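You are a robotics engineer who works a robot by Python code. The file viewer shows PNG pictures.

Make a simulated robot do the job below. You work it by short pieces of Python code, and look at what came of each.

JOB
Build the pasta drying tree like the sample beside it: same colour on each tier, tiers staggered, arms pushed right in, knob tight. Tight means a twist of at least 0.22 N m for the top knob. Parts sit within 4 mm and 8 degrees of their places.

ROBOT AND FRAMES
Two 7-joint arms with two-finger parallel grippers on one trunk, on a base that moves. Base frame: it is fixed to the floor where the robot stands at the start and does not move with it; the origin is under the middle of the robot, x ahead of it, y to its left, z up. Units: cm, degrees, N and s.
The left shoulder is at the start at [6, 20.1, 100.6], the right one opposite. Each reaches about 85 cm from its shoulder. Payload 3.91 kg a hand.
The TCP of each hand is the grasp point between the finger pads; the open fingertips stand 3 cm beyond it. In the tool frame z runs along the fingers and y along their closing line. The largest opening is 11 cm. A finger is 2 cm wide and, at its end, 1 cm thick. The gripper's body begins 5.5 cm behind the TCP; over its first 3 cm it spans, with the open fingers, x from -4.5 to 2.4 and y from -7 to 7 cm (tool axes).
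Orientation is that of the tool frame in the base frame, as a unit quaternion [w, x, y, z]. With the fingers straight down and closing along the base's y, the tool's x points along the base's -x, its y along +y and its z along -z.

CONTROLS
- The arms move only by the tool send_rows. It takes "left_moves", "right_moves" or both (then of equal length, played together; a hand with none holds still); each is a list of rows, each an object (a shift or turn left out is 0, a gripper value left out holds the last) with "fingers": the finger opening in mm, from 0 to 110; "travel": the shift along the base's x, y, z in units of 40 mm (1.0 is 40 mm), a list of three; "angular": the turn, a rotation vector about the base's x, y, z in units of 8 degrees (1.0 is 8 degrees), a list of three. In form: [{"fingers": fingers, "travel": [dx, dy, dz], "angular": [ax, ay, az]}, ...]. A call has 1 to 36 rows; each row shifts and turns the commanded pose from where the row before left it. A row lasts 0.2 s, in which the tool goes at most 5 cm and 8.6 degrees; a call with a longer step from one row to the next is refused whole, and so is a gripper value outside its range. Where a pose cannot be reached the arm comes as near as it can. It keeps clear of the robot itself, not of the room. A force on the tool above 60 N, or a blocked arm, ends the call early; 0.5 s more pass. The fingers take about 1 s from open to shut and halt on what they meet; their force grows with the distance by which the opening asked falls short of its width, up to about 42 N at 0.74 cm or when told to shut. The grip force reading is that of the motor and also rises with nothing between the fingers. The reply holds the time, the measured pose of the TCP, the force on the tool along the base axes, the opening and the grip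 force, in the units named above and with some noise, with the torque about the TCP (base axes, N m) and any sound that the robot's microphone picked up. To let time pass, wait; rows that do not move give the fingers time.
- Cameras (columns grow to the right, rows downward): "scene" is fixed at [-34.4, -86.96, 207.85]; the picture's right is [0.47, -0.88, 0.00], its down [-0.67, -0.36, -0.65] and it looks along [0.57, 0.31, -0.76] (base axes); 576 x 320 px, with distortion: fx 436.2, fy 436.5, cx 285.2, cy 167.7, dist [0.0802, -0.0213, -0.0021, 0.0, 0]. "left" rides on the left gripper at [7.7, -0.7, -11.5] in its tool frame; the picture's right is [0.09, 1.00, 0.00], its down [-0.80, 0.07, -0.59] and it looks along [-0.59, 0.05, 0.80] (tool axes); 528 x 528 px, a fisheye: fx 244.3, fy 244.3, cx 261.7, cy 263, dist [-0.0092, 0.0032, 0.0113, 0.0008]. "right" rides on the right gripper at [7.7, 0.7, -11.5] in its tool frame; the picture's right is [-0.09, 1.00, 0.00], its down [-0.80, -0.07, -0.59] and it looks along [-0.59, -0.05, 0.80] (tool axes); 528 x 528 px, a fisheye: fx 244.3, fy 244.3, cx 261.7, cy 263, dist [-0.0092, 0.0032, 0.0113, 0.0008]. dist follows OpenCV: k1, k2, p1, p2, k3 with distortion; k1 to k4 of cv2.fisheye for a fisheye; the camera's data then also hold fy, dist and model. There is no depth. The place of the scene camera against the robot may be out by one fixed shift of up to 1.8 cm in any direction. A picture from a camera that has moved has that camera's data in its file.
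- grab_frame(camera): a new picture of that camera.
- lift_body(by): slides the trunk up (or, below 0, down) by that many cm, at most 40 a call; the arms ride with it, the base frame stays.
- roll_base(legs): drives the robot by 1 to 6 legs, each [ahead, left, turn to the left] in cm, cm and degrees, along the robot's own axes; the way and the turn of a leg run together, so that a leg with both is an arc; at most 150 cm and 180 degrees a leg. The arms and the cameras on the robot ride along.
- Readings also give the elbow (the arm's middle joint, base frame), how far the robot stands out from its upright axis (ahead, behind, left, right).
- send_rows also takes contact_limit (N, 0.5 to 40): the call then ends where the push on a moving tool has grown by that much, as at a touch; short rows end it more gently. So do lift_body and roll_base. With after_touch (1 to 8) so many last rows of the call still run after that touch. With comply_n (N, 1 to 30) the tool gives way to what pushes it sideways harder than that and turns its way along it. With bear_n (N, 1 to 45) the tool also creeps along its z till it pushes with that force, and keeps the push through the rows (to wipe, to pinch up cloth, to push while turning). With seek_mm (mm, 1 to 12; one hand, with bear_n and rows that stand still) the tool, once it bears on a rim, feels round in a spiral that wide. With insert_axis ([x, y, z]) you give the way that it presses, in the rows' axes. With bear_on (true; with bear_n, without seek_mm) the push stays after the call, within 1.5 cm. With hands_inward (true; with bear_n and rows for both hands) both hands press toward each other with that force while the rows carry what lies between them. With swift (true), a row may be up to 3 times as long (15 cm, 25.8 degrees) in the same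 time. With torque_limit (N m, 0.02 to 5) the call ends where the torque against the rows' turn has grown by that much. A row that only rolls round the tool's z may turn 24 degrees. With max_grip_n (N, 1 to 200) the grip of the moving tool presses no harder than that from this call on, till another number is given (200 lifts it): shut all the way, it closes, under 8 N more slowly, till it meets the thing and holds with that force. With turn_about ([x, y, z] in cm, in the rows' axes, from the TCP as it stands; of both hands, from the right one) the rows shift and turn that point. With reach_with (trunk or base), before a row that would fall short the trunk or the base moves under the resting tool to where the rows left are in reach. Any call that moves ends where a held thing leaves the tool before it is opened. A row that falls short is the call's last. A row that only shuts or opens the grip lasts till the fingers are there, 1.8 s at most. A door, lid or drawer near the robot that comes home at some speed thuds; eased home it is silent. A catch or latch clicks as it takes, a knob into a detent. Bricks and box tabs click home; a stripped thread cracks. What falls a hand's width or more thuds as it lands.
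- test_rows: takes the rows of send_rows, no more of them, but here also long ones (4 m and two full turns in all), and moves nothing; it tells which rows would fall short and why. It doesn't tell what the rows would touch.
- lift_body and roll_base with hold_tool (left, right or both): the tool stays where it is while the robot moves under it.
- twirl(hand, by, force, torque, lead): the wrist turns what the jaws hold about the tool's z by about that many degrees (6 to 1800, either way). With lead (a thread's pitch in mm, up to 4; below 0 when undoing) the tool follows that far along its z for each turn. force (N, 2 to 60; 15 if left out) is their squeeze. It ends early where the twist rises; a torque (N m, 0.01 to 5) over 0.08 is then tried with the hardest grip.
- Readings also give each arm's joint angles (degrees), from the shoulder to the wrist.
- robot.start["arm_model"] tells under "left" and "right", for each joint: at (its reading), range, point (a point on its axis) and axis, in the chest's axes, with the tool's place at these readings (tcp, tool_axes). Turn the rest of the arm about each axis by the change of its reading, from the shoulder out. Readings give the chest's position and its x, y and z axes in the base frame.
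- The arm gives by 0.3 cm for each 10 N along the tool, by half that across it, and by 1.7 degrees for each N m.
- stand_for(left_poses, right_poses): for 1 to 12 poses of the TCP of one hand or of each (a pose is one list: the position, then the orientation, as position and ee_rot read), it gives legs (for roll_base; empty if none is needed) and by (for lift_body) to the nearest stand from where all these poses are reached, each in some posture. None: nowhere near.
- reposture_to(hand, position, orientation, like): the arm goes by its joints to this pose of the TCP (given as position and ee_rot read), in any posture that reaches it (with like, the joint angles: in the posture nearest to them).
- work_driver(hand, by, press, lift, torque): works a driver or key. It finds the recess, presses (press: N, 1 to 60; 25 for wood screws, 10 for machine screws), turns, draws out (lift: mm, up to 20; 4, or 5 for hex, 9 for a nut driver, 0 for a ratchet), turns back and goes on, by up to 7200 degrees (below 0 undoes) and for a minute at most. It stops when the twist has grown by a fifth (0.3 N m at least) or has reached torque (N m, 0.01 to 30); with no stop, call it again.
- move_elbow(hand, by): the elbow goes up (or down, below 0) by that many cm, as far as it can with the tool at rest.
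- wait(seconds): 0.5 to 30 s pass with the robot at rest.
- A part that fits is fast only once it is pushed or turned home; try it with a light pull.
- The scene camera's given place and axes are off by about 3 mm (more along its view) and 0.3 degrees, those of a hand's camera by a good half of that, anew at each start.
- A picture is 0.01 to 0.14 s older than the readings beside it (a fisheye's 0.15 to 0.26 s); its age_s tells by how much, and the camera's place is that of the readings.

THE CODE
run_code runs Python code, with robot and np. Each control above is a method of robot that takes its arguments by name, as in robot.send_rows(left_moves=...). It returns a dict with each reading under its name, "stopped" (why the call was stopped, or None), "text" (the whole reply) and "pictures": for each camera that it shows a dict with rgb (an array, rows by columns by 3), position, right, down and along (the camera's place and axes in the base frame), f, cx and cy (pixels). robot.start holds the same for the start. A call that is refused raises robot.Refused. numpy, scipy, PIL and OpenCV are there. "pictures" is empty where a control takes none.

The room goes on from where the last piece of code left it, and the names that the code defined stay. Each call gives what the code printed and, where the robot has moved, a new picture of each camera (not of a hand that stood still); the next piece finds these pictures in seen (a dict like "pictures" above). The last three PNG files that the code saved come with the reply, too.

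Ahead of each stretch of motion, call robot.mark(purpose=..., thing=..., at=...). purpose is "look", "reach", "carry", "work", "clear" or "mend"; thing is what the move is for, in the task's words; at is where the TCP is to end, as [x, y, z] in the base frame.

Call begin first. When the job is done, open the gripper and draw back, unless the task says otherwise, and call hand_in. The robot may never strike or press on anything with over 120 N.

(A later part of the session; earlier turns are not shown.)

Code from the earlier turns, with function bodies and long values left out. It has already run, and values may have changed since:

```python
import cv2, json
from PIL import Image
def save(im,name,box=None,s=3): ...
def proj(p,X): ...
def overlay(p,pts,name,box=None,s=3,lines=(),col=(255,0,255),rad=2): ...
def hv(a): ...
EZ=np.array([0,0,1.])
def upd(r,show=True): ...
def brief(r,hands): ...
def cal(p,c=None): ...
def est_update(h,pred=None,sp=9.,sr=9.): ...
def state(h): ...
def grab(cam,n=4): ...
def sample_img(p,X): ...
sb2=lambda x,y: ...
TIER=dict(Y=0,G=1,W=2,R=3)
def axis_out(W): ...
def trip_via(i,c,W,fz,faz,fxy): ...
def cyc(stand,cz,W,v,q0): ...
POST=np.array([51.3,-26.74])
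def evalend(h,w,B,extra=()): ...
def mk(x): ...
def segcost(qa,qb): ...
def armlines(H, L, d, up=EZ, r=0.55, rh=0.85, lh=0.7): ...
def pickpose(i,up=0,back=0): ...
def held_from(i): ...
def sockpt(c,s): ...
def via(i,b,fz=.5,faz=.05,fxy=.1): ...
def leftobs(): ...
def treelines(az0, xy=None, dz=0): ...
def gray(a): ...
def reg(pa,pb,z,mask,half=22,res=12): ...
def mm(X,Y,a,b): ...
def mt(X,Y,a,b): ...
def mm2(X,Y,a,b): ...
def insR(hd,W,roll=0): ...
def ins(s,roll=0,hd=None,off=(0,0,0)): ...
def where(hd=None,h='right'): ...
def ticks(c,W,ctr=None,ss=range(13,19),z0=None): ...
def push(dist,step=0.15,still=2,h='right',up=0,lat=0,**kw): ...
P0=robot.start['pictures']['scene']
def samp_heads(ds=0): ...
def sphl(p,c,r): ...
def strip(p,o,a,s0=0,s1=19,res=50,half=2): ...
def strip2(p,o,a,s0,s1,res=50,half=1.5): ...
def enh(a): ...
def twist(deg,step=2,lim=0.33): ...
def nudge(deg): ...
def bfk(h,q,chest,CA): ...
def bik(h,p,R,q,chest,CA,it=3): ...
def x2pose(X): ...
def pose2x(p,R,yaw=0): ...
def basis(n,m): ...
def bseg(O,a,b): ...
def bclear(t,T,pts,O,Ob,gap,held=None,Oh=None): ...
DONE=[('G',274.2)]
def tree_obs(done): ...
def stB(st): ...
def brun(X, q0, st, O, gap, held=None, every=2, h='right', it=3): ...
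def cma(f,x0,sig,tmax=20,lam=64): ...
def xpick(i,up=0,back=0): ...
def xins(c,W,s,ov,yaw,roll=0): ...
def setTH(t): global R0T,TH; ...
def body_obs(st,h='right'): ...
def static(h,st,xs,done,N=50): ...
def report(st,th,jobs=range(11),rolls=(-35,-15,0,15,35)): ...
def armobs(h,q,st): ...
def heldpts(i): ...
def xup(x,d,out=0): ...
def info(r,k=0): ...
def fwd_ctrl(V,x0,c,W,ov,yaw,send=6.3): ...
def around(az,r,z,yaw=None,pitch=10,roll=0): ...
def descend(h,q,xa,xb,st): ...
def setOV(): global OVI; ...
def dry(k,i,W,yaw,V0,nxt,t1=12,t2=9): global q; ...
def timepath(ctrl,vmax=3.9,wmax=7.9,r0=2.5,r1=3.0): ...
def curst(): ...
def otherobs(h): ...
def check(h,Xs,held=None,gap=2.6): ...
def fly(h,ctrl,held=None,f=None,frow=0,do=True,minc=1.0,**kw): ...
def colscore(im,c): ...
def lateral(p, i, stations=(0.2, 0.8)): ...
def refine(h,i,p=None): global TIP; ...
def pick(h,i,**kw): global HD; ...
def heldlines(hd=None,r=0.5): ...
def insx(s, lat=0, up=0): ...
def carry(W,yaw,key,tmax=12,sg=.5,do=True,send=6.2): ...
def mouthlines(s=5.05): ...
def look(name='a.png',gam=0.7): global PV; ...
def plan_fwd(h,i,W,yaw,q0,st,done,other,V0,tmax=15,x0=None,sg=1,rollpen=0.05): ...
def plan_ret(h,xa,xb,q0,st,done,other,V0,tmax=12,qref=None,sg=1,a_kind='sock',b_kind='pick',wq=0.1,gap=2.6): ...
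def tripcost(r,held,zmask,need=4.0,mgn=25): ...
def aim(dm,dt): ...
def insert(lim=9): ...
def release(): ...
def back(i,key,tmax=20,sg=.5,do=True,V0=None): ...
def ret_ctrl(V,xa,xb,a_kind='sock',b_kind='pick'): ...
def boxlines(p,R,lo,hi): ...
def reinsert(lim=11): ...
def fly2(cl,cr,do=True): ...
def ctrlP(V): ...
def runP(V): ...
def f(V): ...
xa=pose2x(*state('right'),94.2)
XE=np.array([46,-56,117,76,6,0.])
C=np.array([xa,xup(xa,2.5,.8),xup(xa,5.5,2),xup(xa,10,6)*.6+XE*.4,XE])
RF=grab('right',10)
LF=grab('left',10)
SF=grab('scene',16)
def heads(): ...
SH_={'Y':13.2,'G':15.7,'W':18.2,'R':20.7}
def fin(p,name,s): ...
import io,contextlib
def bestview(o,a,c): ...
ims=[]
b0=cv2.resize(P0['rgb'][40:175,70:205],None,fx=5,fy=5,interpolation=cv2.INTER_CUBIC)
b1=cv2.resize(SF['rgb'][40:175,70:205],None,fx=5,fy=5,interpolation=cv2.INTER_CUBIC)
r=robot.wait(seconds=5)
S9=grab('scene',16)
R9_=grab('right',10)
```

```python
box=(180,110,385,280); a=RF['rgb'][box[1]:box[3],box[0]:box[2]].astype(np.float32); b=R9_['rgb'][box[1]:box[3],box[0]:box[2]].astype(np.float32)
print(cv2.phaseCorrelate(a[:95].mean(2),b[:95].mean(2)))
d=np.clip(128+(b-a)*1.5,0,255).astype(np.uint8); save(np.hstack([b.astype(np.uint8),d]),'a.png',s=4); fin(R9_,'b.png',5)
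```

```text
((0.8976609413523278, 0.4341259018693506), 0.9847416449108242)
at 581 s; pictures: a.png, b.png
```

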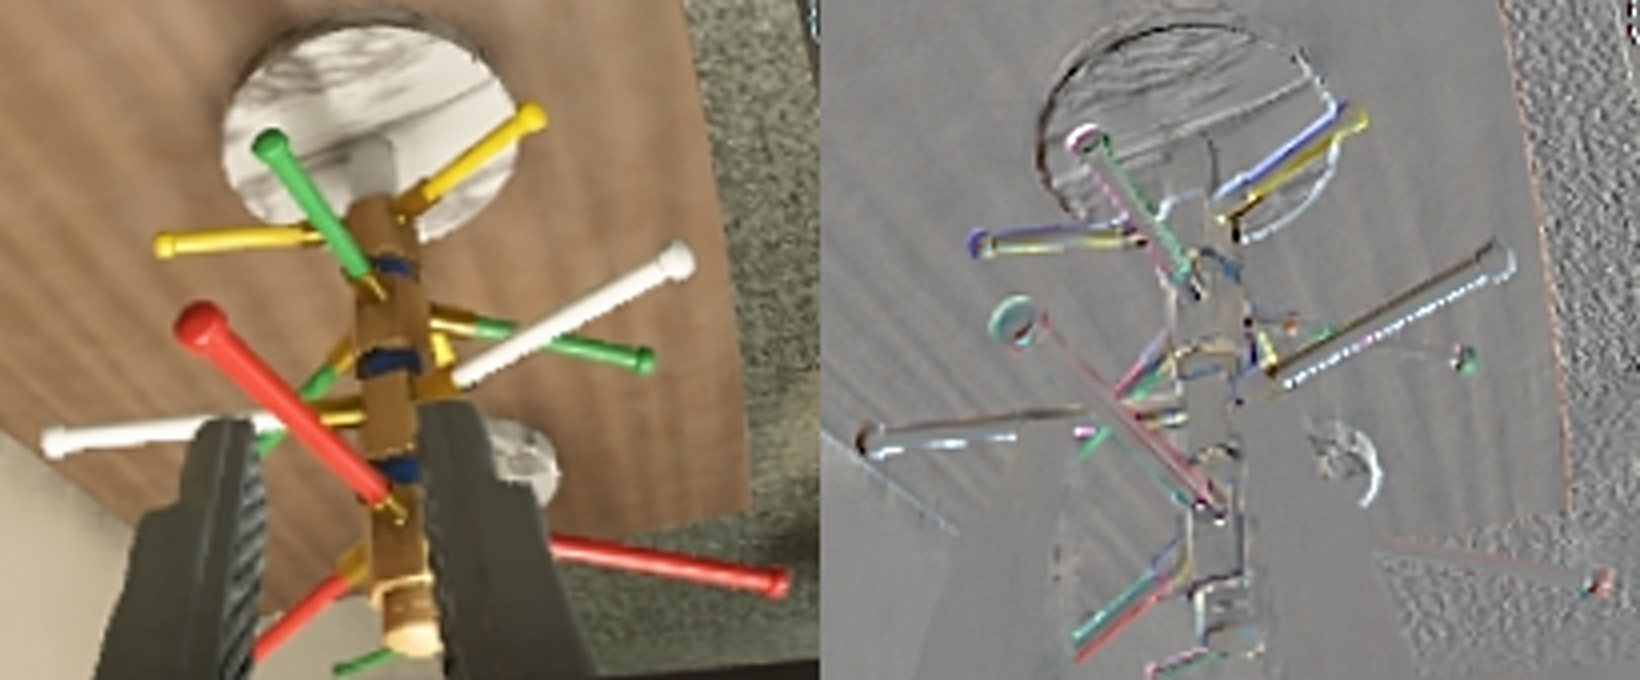

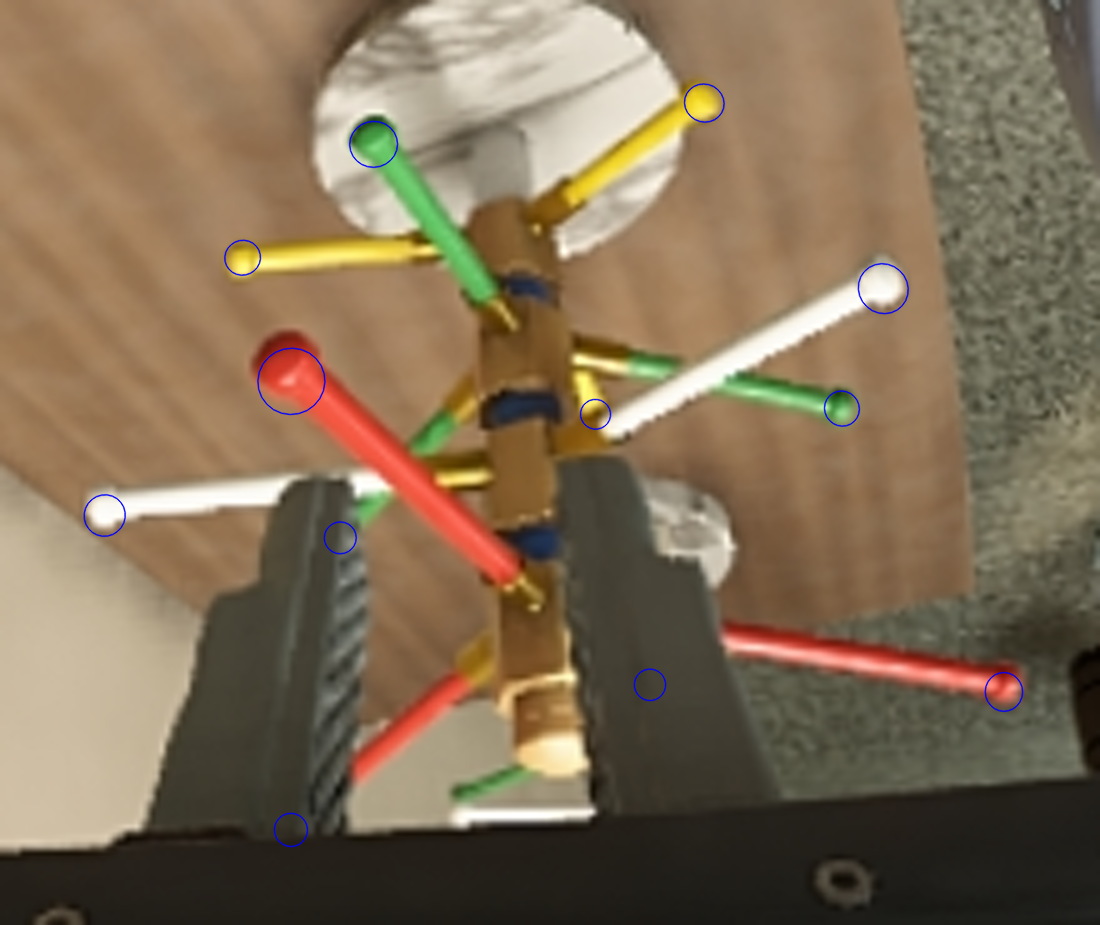

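Request:
hand_in()

```text
Handed in.
```

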